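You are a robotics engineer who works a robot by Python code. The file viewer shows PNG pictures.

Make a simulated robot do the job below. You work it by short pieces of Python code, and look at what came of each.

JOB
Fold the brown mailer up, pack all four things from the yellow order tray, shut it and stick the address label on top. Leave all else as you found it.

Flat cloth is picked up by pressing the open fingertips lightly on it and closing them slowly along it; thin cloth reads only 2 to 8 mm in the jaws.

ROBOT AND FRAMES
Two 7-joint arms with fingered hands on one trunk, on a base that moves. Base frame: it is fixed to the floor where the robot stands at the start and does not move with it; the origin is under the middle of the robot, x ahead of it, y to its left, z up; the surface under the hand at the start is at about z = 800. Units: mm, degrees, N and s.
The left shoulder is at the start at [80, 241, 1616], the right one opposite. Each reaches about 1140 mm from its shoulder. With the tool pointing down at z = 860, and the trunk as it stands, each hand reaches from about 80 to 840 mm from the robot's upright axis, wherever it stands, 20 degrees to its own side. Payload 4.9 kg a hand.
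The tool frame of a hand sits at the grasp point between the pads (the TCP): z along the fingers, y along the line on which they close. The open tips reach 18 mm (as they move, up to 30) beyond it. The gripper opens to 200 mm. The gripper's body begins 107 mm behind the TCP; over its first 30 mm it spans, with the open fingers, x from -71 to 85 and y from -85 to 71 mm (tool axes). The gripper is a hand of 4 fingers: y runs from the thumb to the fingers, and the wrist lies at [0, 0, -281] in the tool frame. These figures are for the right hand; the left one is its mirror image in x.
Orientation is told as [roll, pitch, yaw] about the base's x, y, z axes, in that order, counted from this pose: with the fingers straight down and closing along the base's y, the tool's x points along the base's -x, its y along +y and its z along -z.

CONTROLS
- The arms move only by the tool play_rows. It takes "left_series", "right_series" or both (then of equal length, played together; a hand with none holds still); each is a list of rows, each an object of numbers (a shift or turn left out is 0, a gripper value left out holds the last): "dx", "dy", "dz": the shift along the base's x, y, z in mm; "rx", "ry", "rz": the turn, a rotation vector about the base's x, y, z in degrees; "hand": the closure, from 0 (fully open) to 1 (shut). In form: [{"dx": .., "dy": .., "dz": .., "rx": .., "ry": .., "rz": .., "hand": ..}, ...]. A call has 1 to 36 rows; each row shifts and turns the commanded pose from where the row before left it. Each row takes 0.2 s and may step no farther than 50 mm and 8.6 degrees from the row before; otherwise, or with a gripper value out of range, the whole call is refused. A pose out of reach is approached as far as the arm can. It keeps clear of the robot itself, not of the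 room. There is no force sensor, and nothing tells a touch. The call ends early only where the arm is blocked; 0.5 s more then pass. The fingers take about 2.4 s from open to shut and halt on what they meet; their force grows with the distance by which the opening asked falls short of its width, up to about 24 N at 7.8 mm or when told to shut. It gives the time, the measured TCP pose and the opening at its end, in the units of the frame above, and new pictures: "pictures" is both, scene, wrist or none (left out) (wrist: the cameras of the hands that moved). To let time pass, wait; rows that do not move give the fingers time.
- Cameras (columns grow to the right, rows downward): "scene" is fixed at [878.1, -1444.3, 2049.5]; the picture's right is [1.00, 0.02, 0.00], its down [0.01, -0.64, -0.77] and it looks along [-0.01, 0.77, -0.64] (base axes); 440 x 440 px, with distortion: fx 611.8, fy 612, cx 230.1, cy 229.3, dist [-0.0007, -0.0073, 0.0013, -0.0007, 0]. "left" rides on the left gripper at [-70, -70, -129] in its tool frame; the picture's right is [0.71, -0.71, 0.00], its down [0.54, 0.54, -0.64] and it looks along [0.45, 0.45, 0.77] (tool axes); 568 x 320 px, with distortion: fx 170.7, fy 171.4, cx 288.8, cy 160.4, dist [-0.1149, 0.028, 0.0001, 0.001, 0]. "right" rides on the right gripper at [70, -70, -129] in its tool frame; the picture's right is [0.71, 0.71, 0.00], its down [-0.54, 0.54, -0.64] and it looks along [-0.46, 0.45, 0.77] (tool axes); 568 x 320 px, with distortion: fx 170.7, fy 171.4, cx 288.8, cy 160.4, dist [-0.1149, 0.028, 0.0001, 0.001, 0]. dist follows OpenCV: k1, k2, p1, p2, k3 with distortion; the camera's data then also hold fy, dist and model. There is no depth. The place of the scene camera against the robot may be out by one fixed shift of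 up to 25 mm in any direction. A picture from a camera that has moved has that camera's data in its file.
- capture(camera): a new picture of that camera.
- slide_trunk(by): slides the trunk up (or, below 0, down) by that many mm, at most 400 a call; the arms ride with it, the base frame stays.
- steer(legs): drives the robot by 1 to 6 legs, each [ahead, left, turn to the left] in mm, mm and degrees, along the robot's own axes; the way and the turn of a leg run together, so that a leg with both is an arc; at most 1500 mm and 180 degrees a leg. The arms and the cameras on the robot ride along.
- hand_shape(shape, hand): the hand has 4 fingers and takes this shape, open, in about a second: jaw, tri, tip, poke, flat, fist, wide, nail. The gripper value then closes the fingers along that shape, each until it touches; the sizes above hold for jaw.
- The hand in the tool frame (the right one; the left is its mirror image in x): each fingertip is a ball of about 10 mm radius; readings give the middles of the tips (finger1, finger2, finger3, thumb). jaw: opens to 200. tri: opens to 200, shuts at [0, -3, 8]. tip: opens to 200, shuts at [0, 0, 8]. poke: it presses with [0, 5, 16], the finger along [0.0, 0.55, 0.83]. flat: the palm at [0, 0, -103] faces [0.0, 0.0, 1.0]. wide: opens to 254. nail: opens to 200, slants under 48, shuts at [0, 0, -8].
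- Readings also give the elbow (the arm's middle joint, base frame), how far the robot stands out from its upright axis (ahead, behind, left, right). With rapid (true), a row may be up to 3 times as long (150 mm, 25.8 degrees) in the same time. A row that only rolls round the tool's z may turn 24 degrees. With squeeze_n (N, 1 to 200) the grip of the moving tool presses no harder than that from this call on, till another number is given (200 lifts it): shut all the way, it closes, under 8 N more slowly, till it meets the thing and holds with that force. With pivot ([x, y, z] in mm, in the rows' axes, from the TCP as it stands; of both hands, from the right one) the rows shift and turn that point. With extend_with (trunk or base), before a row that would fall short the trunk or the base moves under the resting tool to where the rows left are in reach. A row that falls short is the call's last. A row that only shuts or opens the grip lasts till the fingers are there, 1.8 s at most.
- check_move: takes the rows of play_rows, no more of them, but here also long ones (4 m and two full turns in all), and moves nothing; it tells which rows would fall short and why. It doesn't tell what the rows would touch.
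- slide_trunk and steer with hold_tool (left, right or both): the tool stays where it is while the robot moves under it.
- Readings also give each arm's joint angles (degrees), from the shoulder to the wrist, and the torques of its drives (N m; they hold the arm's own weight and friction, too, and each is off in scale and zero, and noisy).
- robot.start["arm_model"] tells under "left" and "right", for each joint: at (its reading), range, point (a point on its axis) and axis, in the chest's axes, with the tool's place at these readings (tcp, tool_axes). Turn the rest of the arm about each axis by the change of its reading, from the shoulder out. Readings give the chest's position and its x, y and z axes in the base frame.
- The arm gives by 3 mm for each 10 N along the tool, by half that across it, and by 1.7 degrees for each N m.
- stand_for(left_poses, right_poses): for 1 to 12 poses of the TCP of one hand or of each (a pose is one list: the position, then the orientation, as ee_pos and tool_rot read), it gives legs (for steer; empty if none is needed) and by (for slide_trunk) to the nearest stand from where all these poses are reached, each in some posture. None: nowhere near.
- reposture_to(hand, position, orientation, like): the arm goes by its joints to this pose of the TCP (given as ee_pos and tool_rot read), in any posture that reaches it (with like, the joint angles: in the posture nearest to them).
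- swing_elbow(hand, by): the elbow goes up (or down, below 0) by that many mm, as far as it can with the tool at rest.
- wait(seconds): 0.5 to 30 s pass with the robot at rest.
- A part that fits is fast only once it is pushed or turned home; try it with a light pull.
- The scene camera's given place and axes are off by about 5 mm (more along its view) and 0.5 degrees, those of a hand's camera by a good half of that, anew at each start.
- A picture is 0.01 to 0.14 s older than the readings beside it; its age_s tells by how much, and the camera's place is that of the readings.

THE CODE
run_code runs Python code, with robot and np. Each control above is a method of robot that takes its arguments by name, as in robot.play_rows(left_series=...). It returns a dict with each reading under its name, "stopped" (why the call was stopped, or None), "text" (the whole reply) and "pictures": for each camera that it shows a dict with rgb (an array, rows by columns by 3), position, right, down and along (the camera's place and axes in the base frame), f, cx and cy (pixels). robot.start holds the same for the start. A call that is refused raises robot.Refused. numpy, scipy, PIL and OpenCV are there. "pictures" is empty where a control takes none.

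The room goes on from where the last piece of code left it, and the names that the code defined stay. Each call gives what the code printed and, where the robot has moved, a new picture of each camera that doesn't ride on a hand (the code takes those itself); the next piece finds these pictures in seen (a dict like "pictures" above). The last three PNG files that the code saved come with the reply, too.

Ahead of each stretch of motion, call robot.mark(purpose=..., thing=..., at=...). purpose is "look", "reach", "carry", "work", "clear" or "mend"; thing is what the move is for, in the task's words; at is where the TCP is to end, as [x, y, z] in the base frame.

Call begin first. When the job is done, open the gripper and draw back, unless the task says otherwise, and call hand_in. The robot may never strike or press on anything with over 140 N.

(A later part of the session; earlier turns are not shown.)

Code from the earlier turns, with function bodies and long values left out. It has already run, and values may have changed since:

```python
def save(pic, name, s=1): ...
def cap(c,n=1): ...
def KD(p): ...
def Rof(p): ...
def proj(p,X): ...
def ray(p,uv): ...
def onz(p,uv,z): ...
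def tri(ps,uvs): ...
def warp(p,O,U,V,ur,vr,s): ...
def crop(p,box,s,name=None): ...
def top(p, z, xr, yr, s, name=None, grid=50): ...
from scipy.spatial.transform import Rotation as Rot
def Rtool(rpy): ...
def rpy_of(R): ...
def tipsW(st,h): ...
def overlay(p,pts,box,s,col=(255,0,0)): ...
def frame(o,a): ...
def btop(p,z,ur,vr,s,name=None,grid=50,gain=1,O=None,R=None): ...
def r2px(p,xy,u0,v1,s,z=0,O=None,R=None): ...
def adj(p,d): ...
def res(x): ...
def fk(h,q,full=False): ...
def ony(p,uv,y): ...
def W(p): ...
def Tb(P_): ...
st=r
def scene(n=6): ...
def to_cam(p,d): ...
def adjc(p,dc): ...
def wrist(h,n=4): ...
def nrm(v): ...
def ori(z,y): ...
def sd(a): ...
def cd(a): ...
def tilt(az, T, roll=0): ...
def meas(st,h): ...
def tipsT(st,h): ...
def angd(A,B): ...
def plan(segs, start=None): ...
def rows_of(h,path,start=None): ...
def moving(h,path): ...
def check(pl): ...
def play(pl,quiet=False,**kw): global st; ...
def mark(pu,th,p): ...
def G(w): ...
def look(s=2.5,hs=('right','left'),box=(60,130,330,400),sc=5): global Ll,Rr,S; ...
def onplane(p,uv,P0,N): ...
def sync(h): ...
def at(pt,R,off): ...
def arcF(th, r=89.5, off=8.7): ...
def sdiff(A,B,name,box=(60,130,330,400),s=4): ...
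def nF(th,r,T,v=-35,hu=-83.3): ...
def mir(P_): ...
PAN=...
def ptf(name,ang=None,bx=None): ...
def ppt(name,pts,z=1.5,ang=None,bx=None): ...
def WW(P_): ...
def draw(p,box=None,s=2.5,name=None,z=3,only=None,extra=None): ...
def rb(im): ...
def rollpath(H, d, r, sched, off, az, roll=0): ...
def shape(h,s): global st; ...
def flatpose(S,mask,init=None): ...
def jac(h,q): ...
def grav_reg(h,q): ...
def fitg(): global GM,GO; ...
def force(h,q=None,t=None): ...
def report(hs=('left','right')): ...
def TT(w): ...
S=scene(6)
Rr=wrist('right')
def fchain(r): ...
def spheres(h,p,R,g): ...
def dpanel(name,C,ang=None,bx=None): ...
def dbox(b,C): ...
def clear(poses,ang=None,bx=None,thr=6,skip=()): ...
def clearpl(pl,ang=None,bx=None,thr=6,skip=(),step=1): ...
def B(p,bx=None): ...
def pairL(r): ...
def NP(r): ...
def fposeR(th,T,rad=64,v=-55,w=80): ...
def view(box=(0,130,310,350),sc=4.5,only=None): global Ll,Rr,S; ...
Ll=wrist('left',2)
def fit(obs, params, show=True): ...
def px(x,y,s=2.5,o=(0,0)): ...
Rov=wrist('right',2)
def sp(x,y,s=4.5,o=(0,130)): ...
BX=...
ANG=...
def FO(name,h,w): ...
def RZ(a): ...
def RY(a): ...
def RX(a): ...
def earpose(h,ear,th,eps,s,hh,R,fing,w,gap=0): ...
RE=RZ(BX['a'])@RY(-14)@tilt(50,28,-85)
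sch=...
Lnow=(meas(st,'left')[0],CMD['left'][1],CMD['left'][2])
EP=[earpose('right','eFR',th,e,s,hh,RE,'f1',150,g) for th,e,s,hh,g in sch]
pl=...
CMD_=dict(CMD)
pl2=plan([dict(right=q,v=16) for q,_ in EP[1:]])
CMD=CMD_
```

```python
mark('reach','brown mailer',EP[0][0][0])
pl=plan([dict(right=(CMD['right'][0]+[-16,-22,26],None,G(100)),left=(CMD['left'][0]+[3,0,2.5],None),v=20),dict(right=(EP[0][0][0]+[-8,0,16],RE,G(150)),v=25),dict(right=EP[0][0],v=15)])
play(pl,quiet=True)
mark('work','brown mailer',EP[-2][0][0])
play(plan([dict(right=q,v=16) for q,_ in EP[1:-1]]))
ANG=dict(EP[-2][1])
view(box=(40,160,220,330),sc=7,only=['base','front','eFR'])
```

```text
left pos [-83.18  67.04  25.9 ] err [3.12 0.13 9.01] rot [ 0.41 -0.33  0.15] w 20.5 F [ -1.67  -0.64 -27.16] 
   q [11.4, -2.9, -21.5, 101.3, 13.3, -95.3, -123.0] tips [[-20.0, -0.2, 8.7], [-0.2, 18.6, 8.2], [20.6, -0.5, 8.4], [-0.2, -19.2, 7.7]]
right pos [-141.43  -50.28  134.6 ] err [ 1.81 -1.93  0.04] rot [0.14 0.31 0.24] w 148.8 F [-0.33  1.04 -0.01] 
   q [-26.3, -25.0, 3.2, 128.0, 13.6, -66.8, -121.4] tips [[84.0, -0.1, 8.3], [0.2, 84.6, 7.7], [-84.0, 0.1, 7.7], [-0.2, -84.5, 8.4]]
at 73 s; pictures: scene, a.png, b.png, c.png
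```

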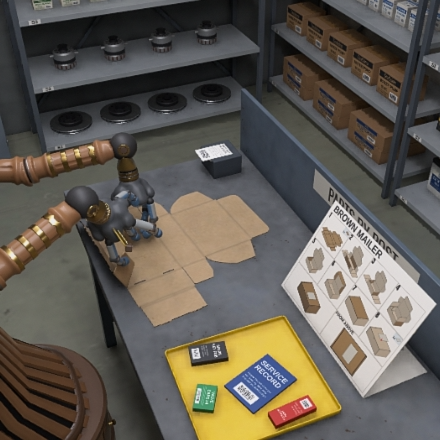

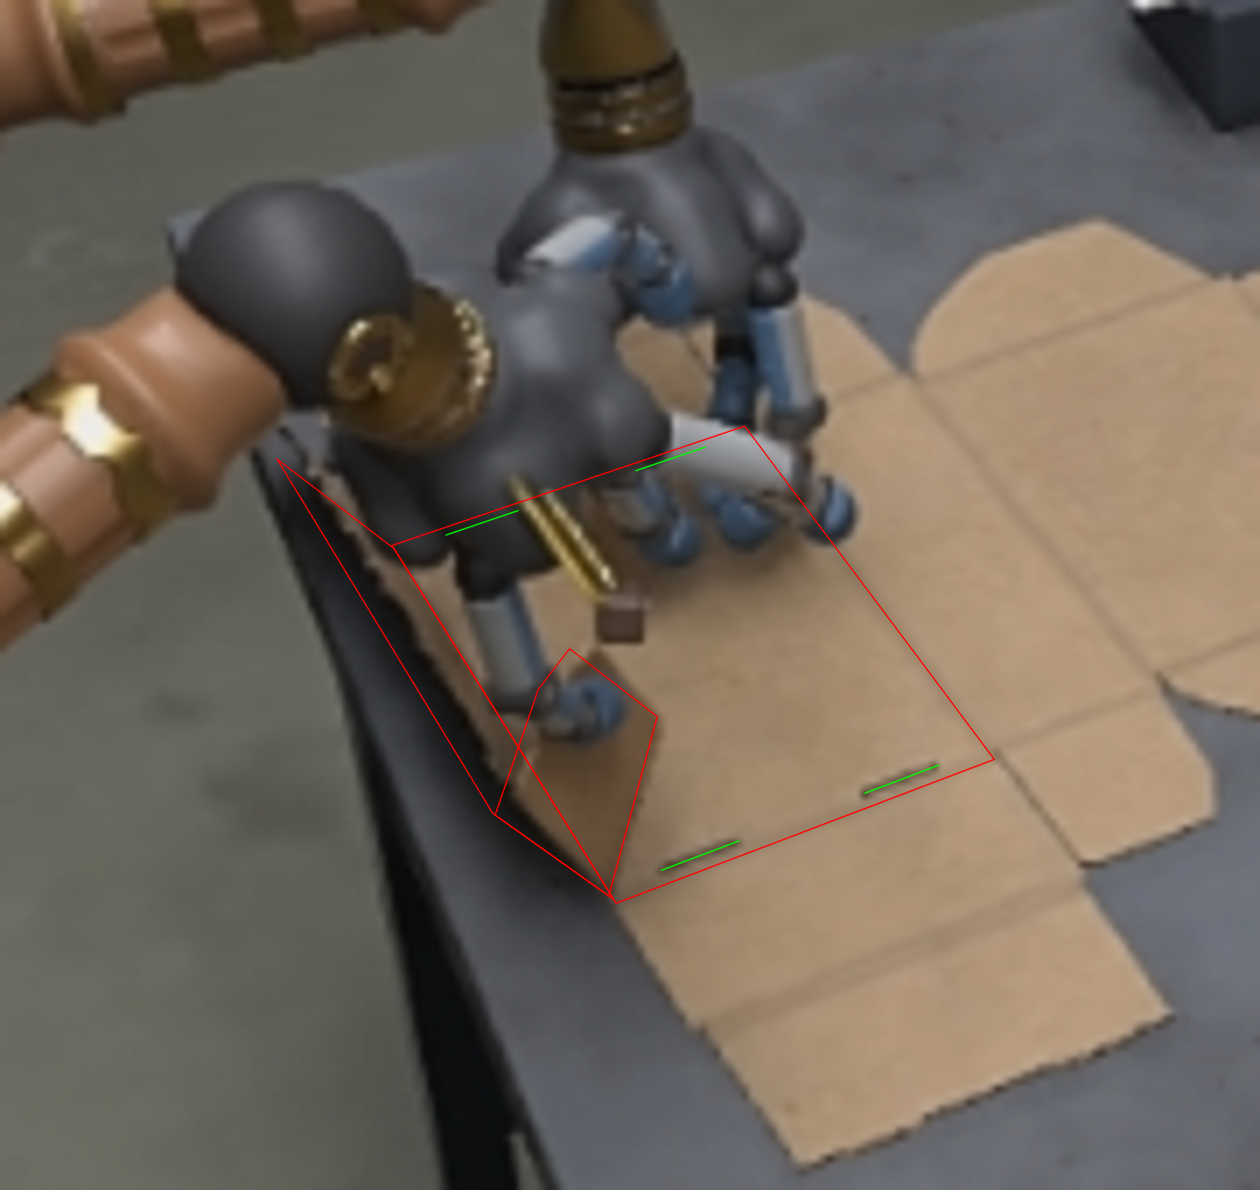

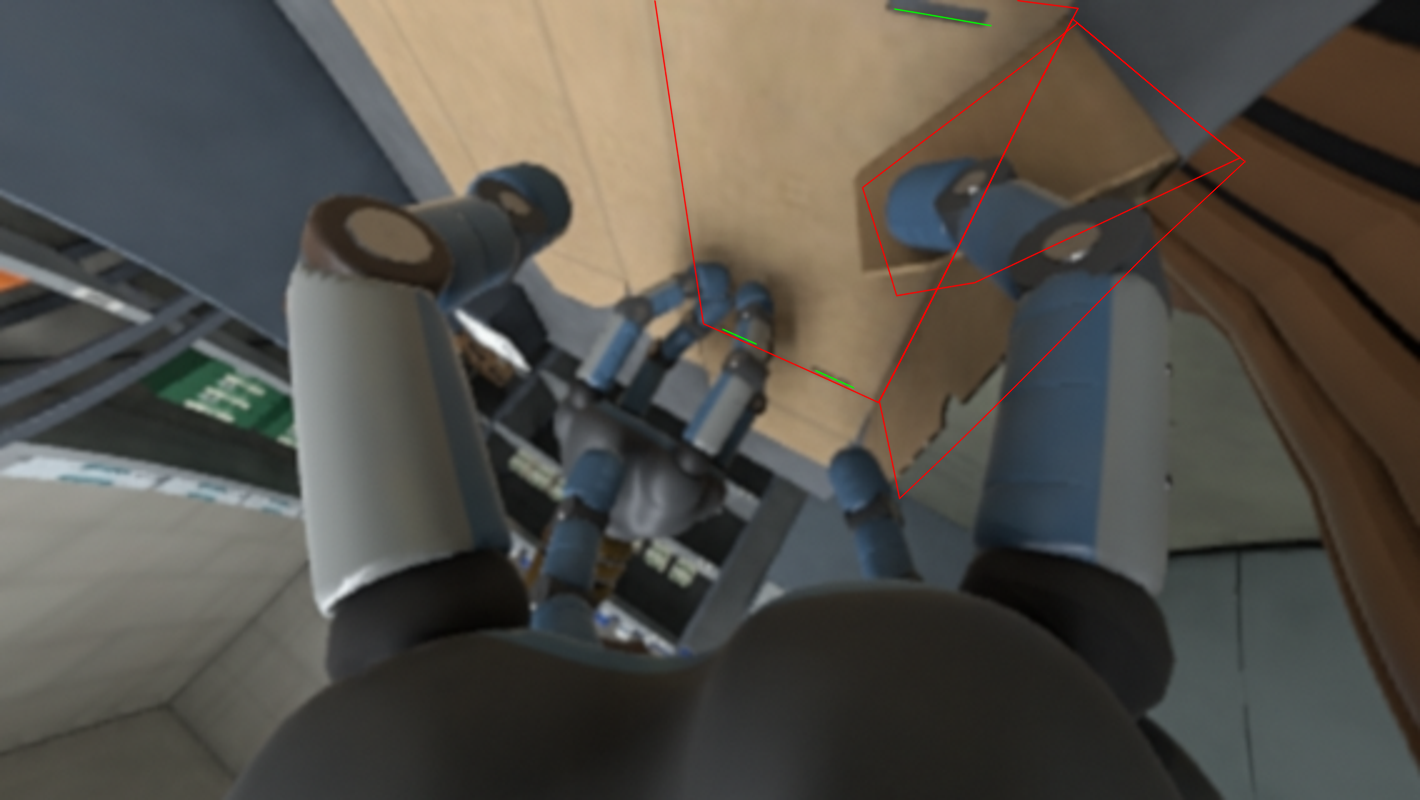

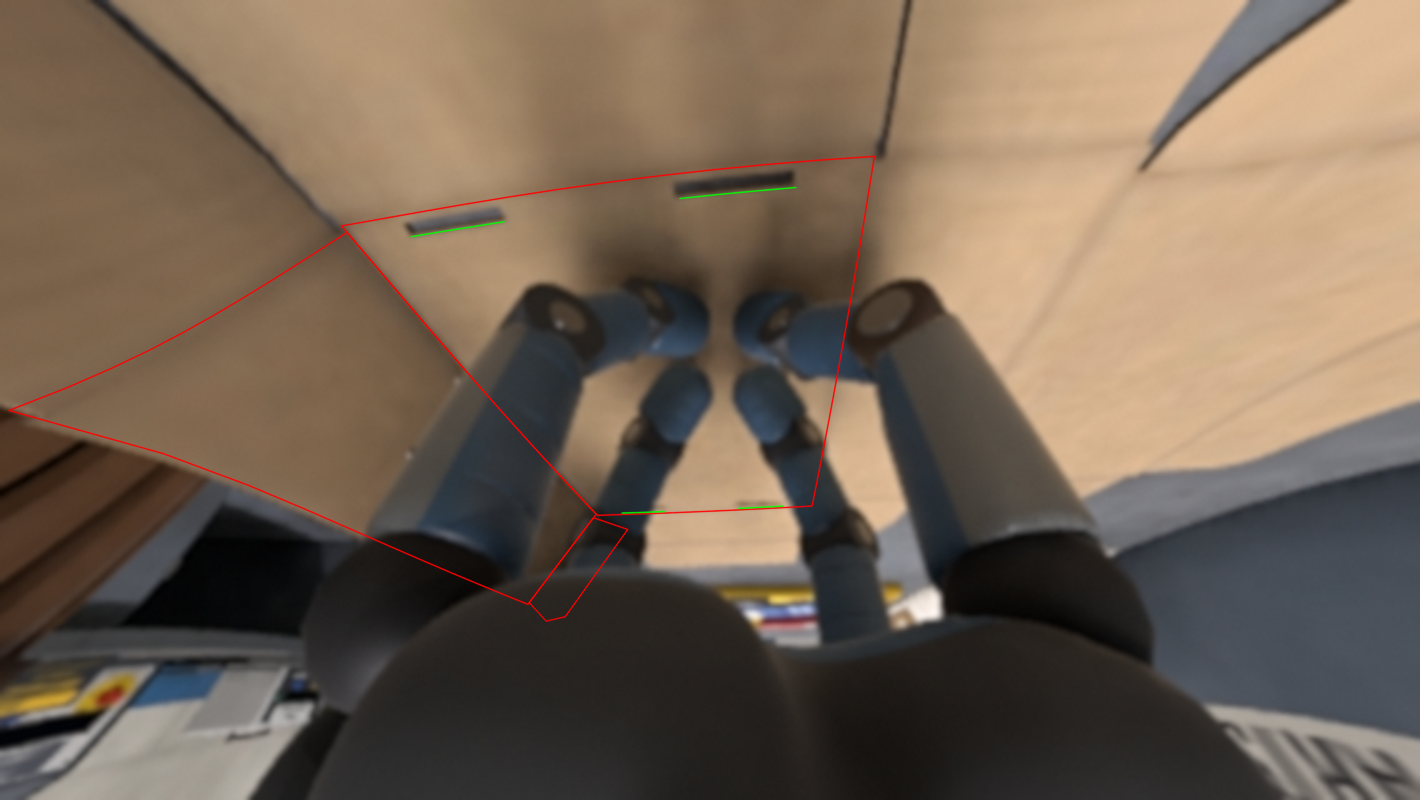

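```python
ANG,b=fit([(Rr,'eFR',(-90,-210),px(857,176)),(Rr,'eFR',(-152,-210),px(863,272)),(Rr,'front',(-168.5,-128),px(1180,160)),(Rr,'front',(-168.5,0),px(958,400)),(S,'eFR',(-90,-210),px(660,715,7,(40,160))),(S,'eFR',(-152,-210),px(596,650,7,(40,160)))],['front','eFR'])
print(dpanel('eFR',tipsT(st,'right')))
```

```text
{'front': np.float64(66.8), 'eFR': np.float64(134.8)} res [-0.6 -0.1 -0.2  0.9  0.5  0.5  0.3  0.6  0.1  6.6  2.6  0.7 -1.7 -0.3 -0.8  0.8 -0.6 -0.5]
[  6.51  96.19 143.71 109.1 ]
at 73 s; pictures: none, as the robot has not moved
```

```python
q,_=earpose('right','eFR',58,141,62,56,RE,'f1',150)
play(plan([dict(right=q,v=8)]))
st=robot.wait(seconds=5); Rov=wrist('right',2)
mark('clear','brown mailer',EP[3][0][0])
back=[earpose('right','eFR',th,e,62,hh,RE,'f1',150)[0] for th,e,hh in [(66,120,56),(70,95,56),(71,72,57),(71,52,60)]]
play(plan([dict(right=q,v=22) for q in back]))
ANG['front']=71; ANG['eFR']=72
view(box=(40,160,220,330),sc=7,only=['base','front','eFR'])
save(Rov,'c.png',2.5)
```

```text
left pos [-83.18  67.04  26.  ] err [3.12 0.13 9.11] rot [ 0.48 -0.4   0.17] w 20.4 F [ -1.54  -0.84 -27.7 ] 
   q [11.4, -2.9, -21.5, 101.3, 13.3, -95.3, -123.0] tips [[-20.0, -0.2, 8.7], [-0.2, 18.6, 8.2], [20.6, -0.5, 8.4], [-0.2, -19.2, 7.7]]
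right pos [-145.26  -44.92  134.1 ] err [ 1.86 -1.49  1.65] rot [-0.15  0.41  0.28] w 148.9 F [0.   0.57 0.06] 
   q [-26.5, -25.3, 2.5, 127.9, 12.8, -66.3, -120.7] tips [[84.0, -0.1, 8.3], [0.2, 84.6, 7.7], [-84.0, 0.1, 7.7], [-0.2, -84.5, 8.4]]
left pos [-83.88  66.7   20.4 ] err [ 2.42 -0.21  3.51] rot [ 0.34 -0.4   0.25] w 20.7 F [ -1.51  -4.06 -13.79] 
   q [11.5, -3.2, -21.4, 100.8, 13.4, -94.7, -123.3] tips [[-13.1, 0.1, 3.4], [-0.3, 16.1, 5.7], [17.0, 0.0, 8.0], [0.4, -11.6, 4.2]]
right pos [-129.48 -131.32  128.6 ] err [ 0.61 -0.88 -0.97] rot [0.19 0.57 0.52] w 149.3 F [ 1.01  0.46 -0.4 ] 
   q [-23.4, -26.8, 13.2, 128.0, 25.1, -68.4, -132.8] tips [[84.5, 0.1, 8.3], [0.2, 84.6, 7.7], [-84.0, 0.1, 7.7], [-0.2, -84.5, 8.4]]
at 82 s; pictures: scene, a.png, b.png, c.png
```

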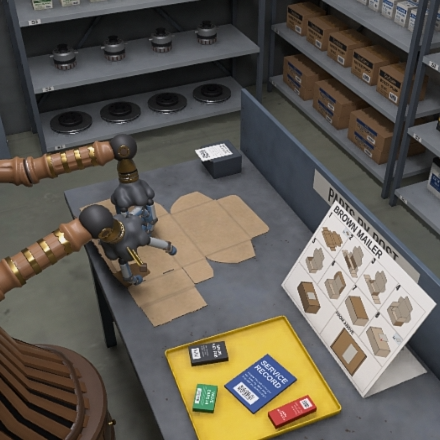

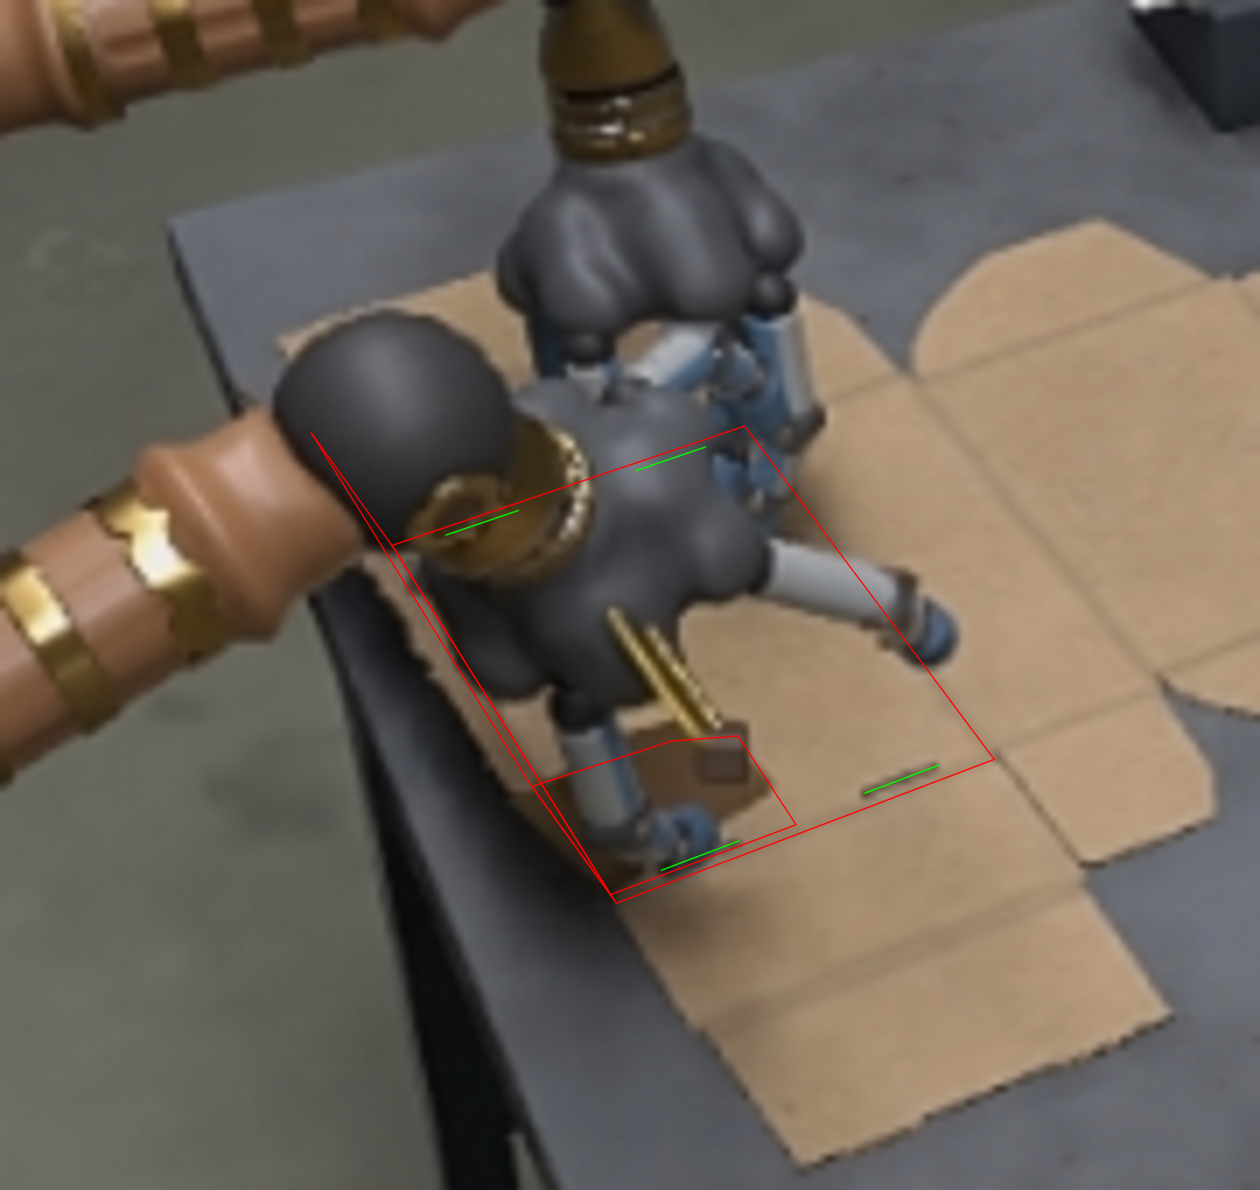

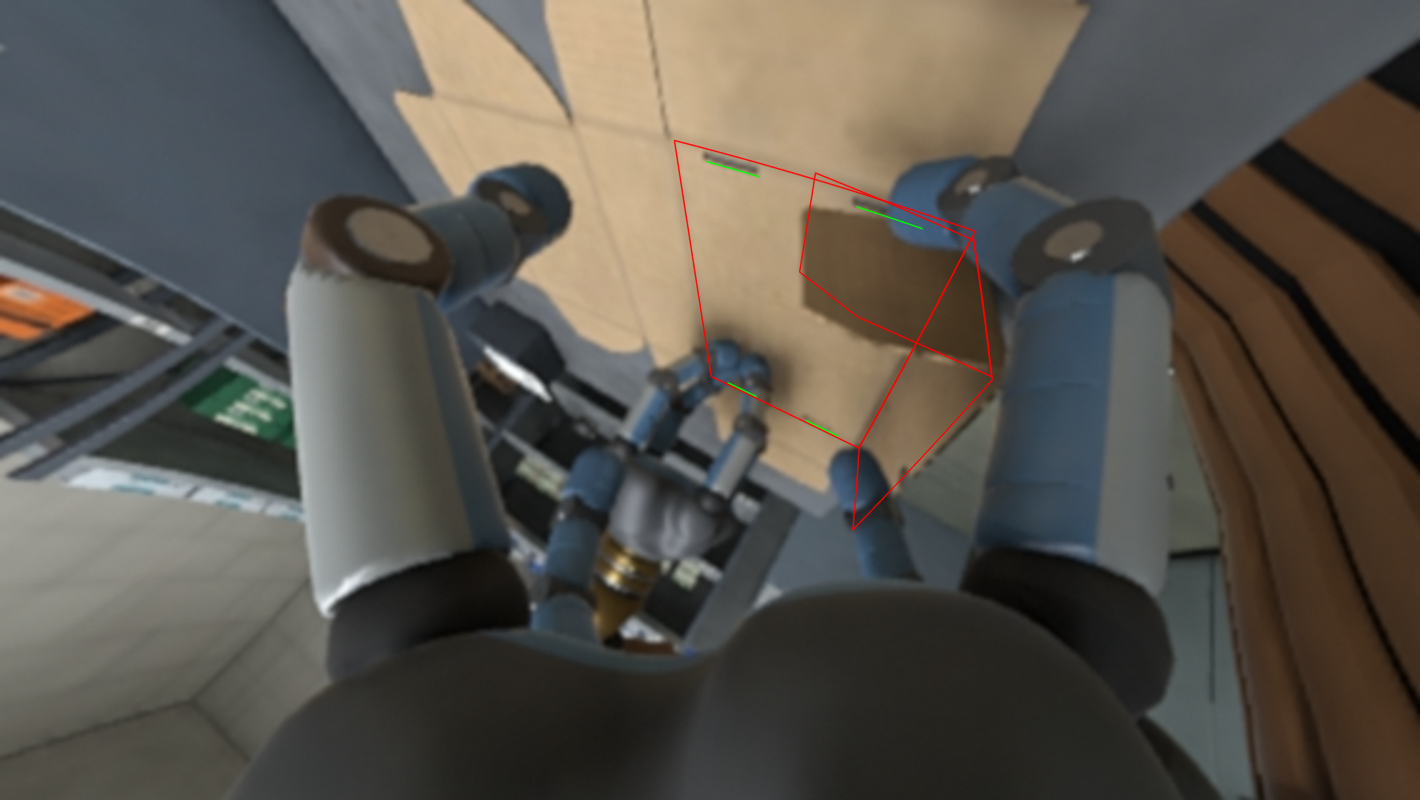

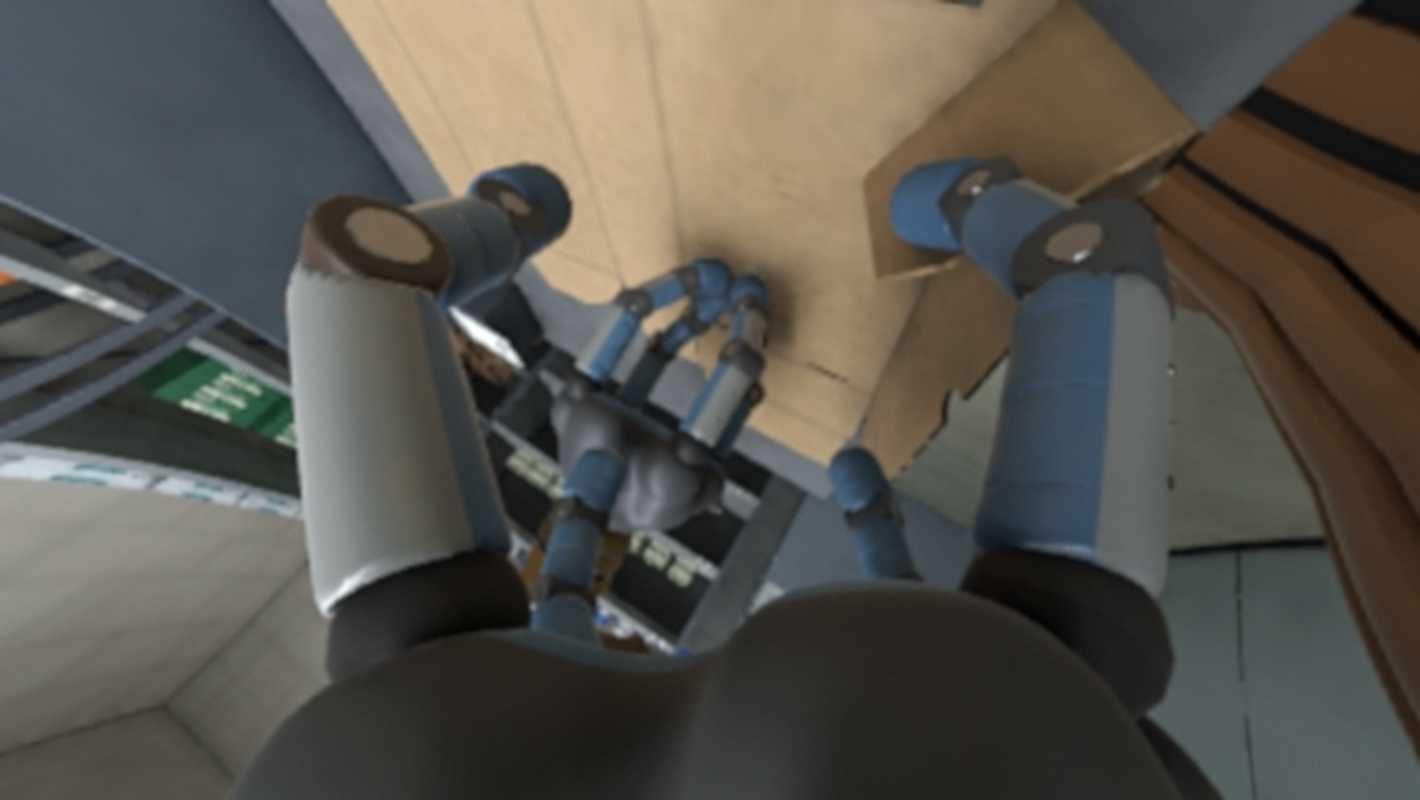

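```python
fit([(Rov,'eFR',(-90,-210),px(864,177)),(Rov,'eFR',(-152,-210),px(876,279)),(Rov,'front',(-168.5,-128),px(1199,133))],['front','eFR'])
ANG,b=fit([(Rr,'eFR',(-90,-210),px(804,208)),(Rr,'eFR',(-152,-210),px(803,306)),(Rr,'front',((-168.5,-128),(-168.5,0)),px(985,410)),(Rr,'front',((-168.5,-128),(-168.5,0)),px(930,460)),(S,'eFR',(-90,-210),px(773,795,7,(40,160))),(S,'front',(-168.5,-128),px(512,793,7,(40,160))),(S,'front',(-168.5,0),px(425,665,7,(40,160)))],['front','eFR'])
```

```text
{'front': np.float64(65.5), 'eFR': np.float64(141.8)} res [ 0.2 -0.2 -0.1  0.7 -0.  -0.  -0.1 -0.   0. ]
{'front': np.float64(65.6), 'eFR': np.float64(80.5)} res [-1.1  0.1 -0.2  1.1  0.3  0.6 -0.4  0.8 -0.  -0.8 -0.8 -0.3 -0.  -0.1  8.3  0.2  1.6]
at 82 s; pictures: none, as the robot has not moved
```

```python
def pinchF(th,T,v=-35,hh=56,w=0,bx=None,h='right',dz=0):
    bx=bx or BX; R=tilt(bx['a'],T,-135 if h=='right' else 135); c=B([-86.5-hh*cd(th),v,1.5+hh*sd(th)+dz],bx); return (at(c,R,[0,0,8]),R,G(w))
P1=pinchF(67,23,w=60)
BXN=dict(u=-115.,v=0.,a=0.)
RLs=tilt(-90,60,-135)
Lpre=(at(B([200,232,22],BXN),RLs,NP(35)),RLs,G(50))
pl=plan([dict(right=(P1[0]+[-8,-45,62],tilt(20,27,-118),G(100)),left=(CMD['left'][0]+[8,10,60],tilt(-90,15,20),G(24)),v=30),
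         dict(right=(P1[0]+[-16,0,42],P1[1],G(60)),left=([-30,150,135],tilt(-90,22,-50),G(35)),v=30),
         dict(right=P1,left=([55,225,120],tilt(-90,40,-120),G(50)),v=30),
         dict(right=(None,None,1.0),left=(Lpre[0]+[0,0,25],RLs,G(50)),v=25)])
clearpl(pl,skip=('table',)); check(pl)
```

```text
23 ['r:f2tip-front 4']
24 ['r:f2tip-front -1']
25 ['r:f1tip-front -4']
left 26 rows: every row is in reach
left fingertips at the last pose, as now bent (base frame): [[696.0, 233.0, 876.0], [694.0, 241.0, 857.0], [673.0, 231.0, 856.0], [680.0, 226.0, 876.0]]
right 26 rows: every row is in reach
right fingertips at the last pose, as now bent (base frame): [[503.0, -217.0, 830.0], [444.0, -114.0, 831.0], [539.0, -59.0, 877.0], [599.0, -163.0, 876.0]]
at 82 s; pictures: scene
```

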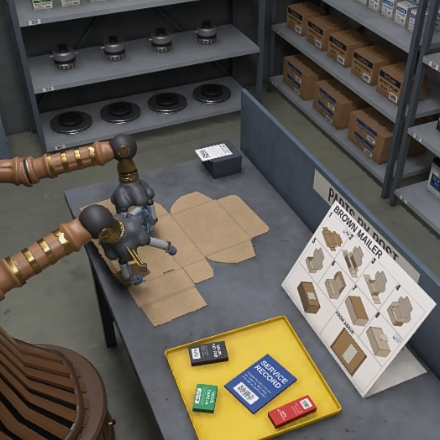

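```python
pl=plan([dict(right=(P1[0]+[-8,-45,62],tilt(20,27,-118),G(100)),left=(CMD['left'][0]+[8,10,60],tilt(-90,15,20),G(24)),v=30),
         dict(right=(P1[0]+[-16,0,42],P1[1],G(60)),left=([-30,150,135],tilt(-90,22,-50),G(35)),v=30),
         dict(right=P1,left=([55,235,120],tilt(-90,40,-120),G(50)),v=30),
         dict(right=(None,None,1.0),left=(Lpre[0]+[0,18,10],RLs,G(50)),v=25),dict(n=1)])
mark('reach','brown mailer',P1[0])
play(pl,squeeze_n=15)
view()
```

```text
left pos [ 84.54 243.59  56.  ] err [-0.46 -0.96 -1.43] rot [-0.01 -0.15 -0.14] w 50.0 F [-0.2   0.15 -0.17] 
   q [22.2, 31.9, 4.6, 39.6, 50.4, -100.9, 15.6] tips [[-35.4, 1.0, 8.3], [0.2, 34.8, 7.5], [35.1, 0.2, 8.0], [-0.2, -34.5, 8.3]]
right pos [-222.83  -48.24   60.9 ] err [-1.01 -0.14  0.49] rot [ 0.29  0.27 -0.28] w 20.7 F [-0.29  0.13  0.28] 
   q [-24.4, -25.5, -14.9, 122.7, -17.9, -78.1, -103.3] tips [[19.3, -0.2, 7.7], [0.8, 20.5, 8.1], [-18.9, 0.2, 8.2], [0.0, -20.0, 7.4]]
at 88 s; pictures: scene, a.png, b.png, c.png
```

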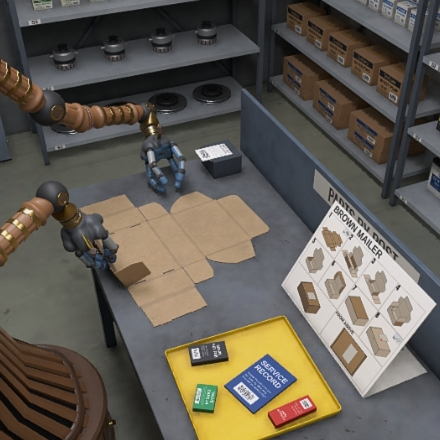

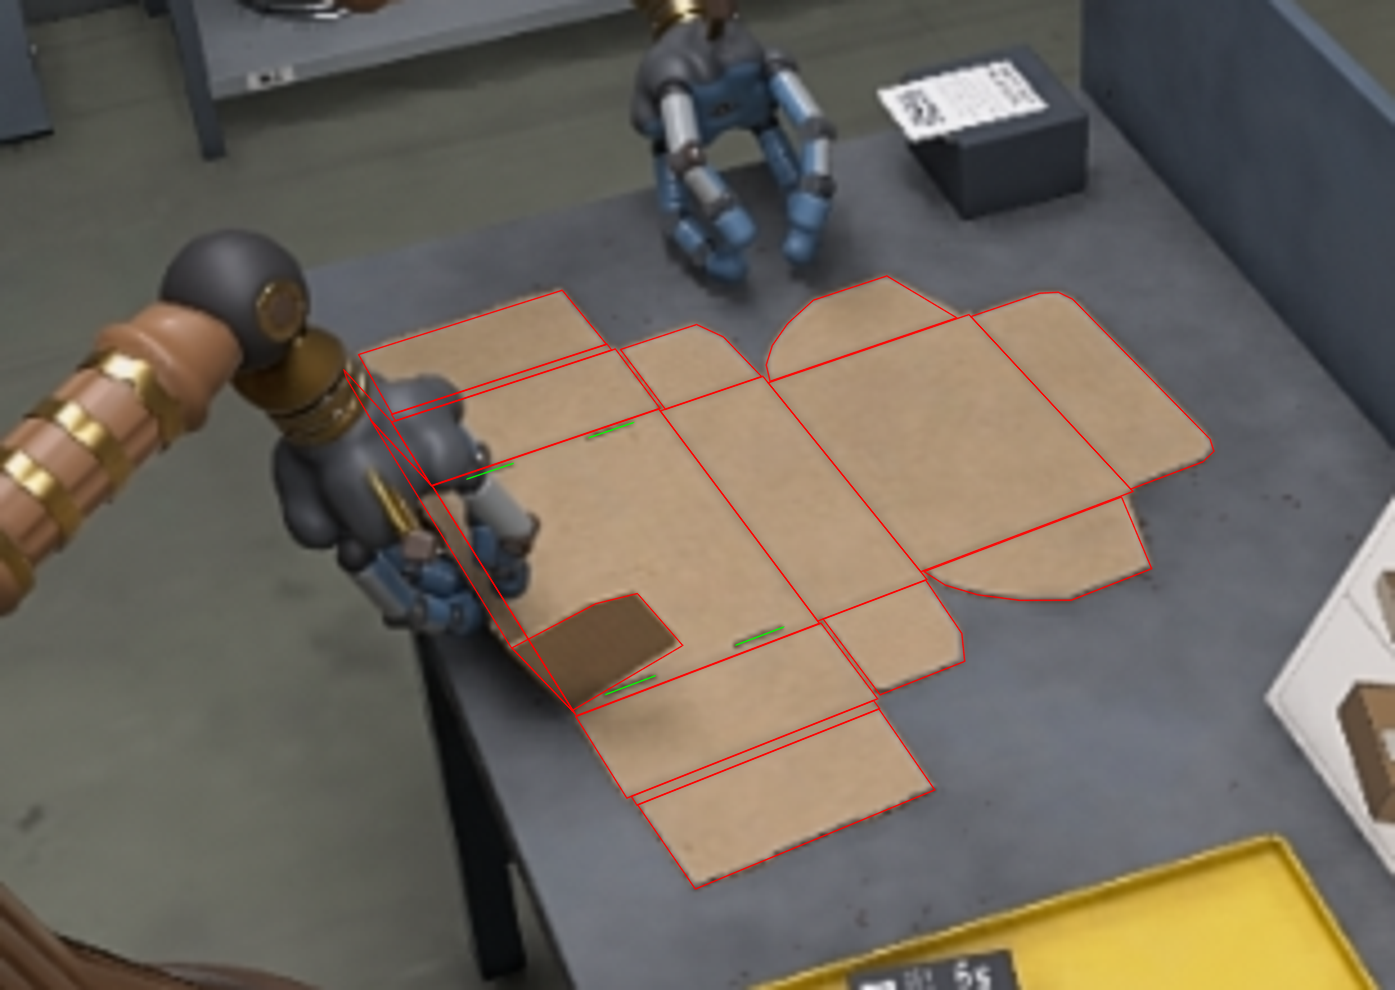

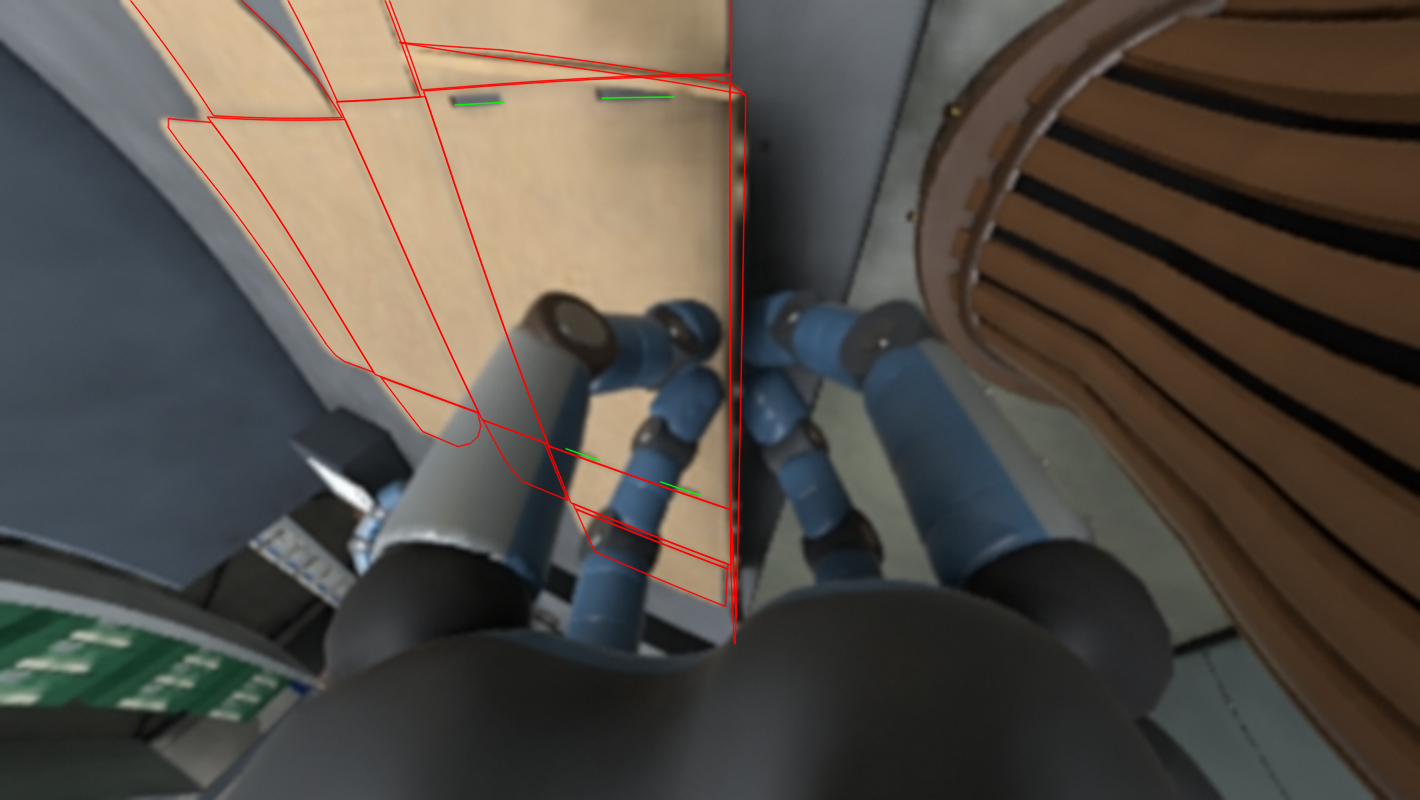

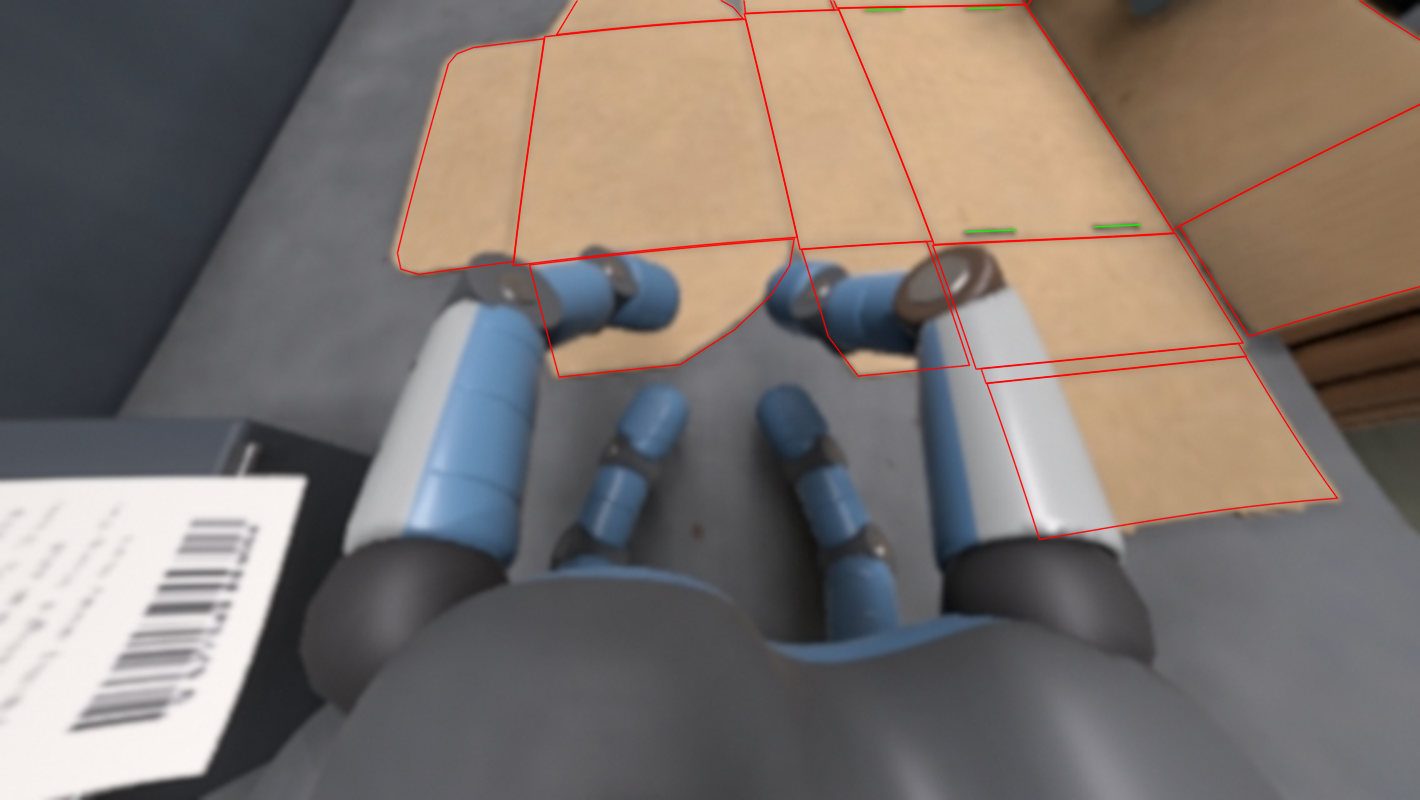

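```python
Llab=Ll
def ptf(name,ang=None,bx=None):
    ang=ANG if ang is None else ang; bx=BX if bx is None else bx
    par,hp,hd,_=PAN[name]
    if par is None:
        Rz=RZ(bx['a']); Rp=RY(bx.get('p',0))@RX(bx.get('r',0)); c=np.array([86,0,0.])
        return Rz@Rp,np.array([bx['u'],bx['v'],bx.get('w',0)])+Rz@(c-Rp@c)
    R,t=ptf(par,ang,bx); h=np.array([hp[0],hp[1],1.5]); Ri=Rot.from_rotvec(np.radians(ang[name])*np.array([hd[0],hd[1],0.])).as_matrix()
    return R@Ri,t+R@(h-Ri@h)
BX.update(p=0.,r=0.,w=0.); BXN.update(p=0.,r=0.,w=0.)
P2=pinchF(67,23,bx=BXN)
Rup=tilt(0,10,-135)
up=(at(P2[0]+P2[1]@[0,0,8]+[30,0,135],Rup,[0,0,8]),Rup)
pl=plan([dict(right=(0.5*(P1[0]+P2[0])+[4,0,45],tilt(2.5,19,-135)),v=15),dict(right=up,v=20)])
check(pl)
mark('work','brown mailer',up[0])
play(pl)
BX=dict(BXN,p=22,w=60,u=-105); ANG.update(back=8,lid=8,tuck=3)
view(box=(0,100,310,350))
```

```text
right 9 rows: every row is in reach
right fingertips at the last pose, as now bent (base frame): [[534.0, -129.0, 985.0], [525.0, -110.0, 986.0], [544.0, -104.0, 989.0], [553.0, -121.0, 989.0]]
left pos [ 84.15 244.2   54.1 ] err [-0.85 -0.35 -3.33] rot [-0.04 -0.02 -0.2 ] w 50.0 F [-0.4   0.26  0.45] 
   q [22.2, 31.7, 4.6, 40.1, 50.4, -101.0, 15.9] tips [[-35.4, 1.0, 8.3], [0.2, 34.8, 7.5], [35.1, 0.2, 8.0], [-0.2, -34.5, 8.3]]
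right pos [-194.12  -37.19  195.5 ] err [ 0.65 -2.19 -0.43] rot [0.32 0.25 0.06] w 6.0 F [ 0.56 -0.24  0.64] 
   q [-1.2, -9.5, -34.7, 131.8, -11.8, -115.0, -106.2] tips [[11.7, -0.3, 7.7], [1.1, 12.1, 6.1], [-11.1, -1.1, 8.2], [0.2, -12.0, 7.1]]
at 92 s; pictures: scene, a.png, b.png, c.png
```

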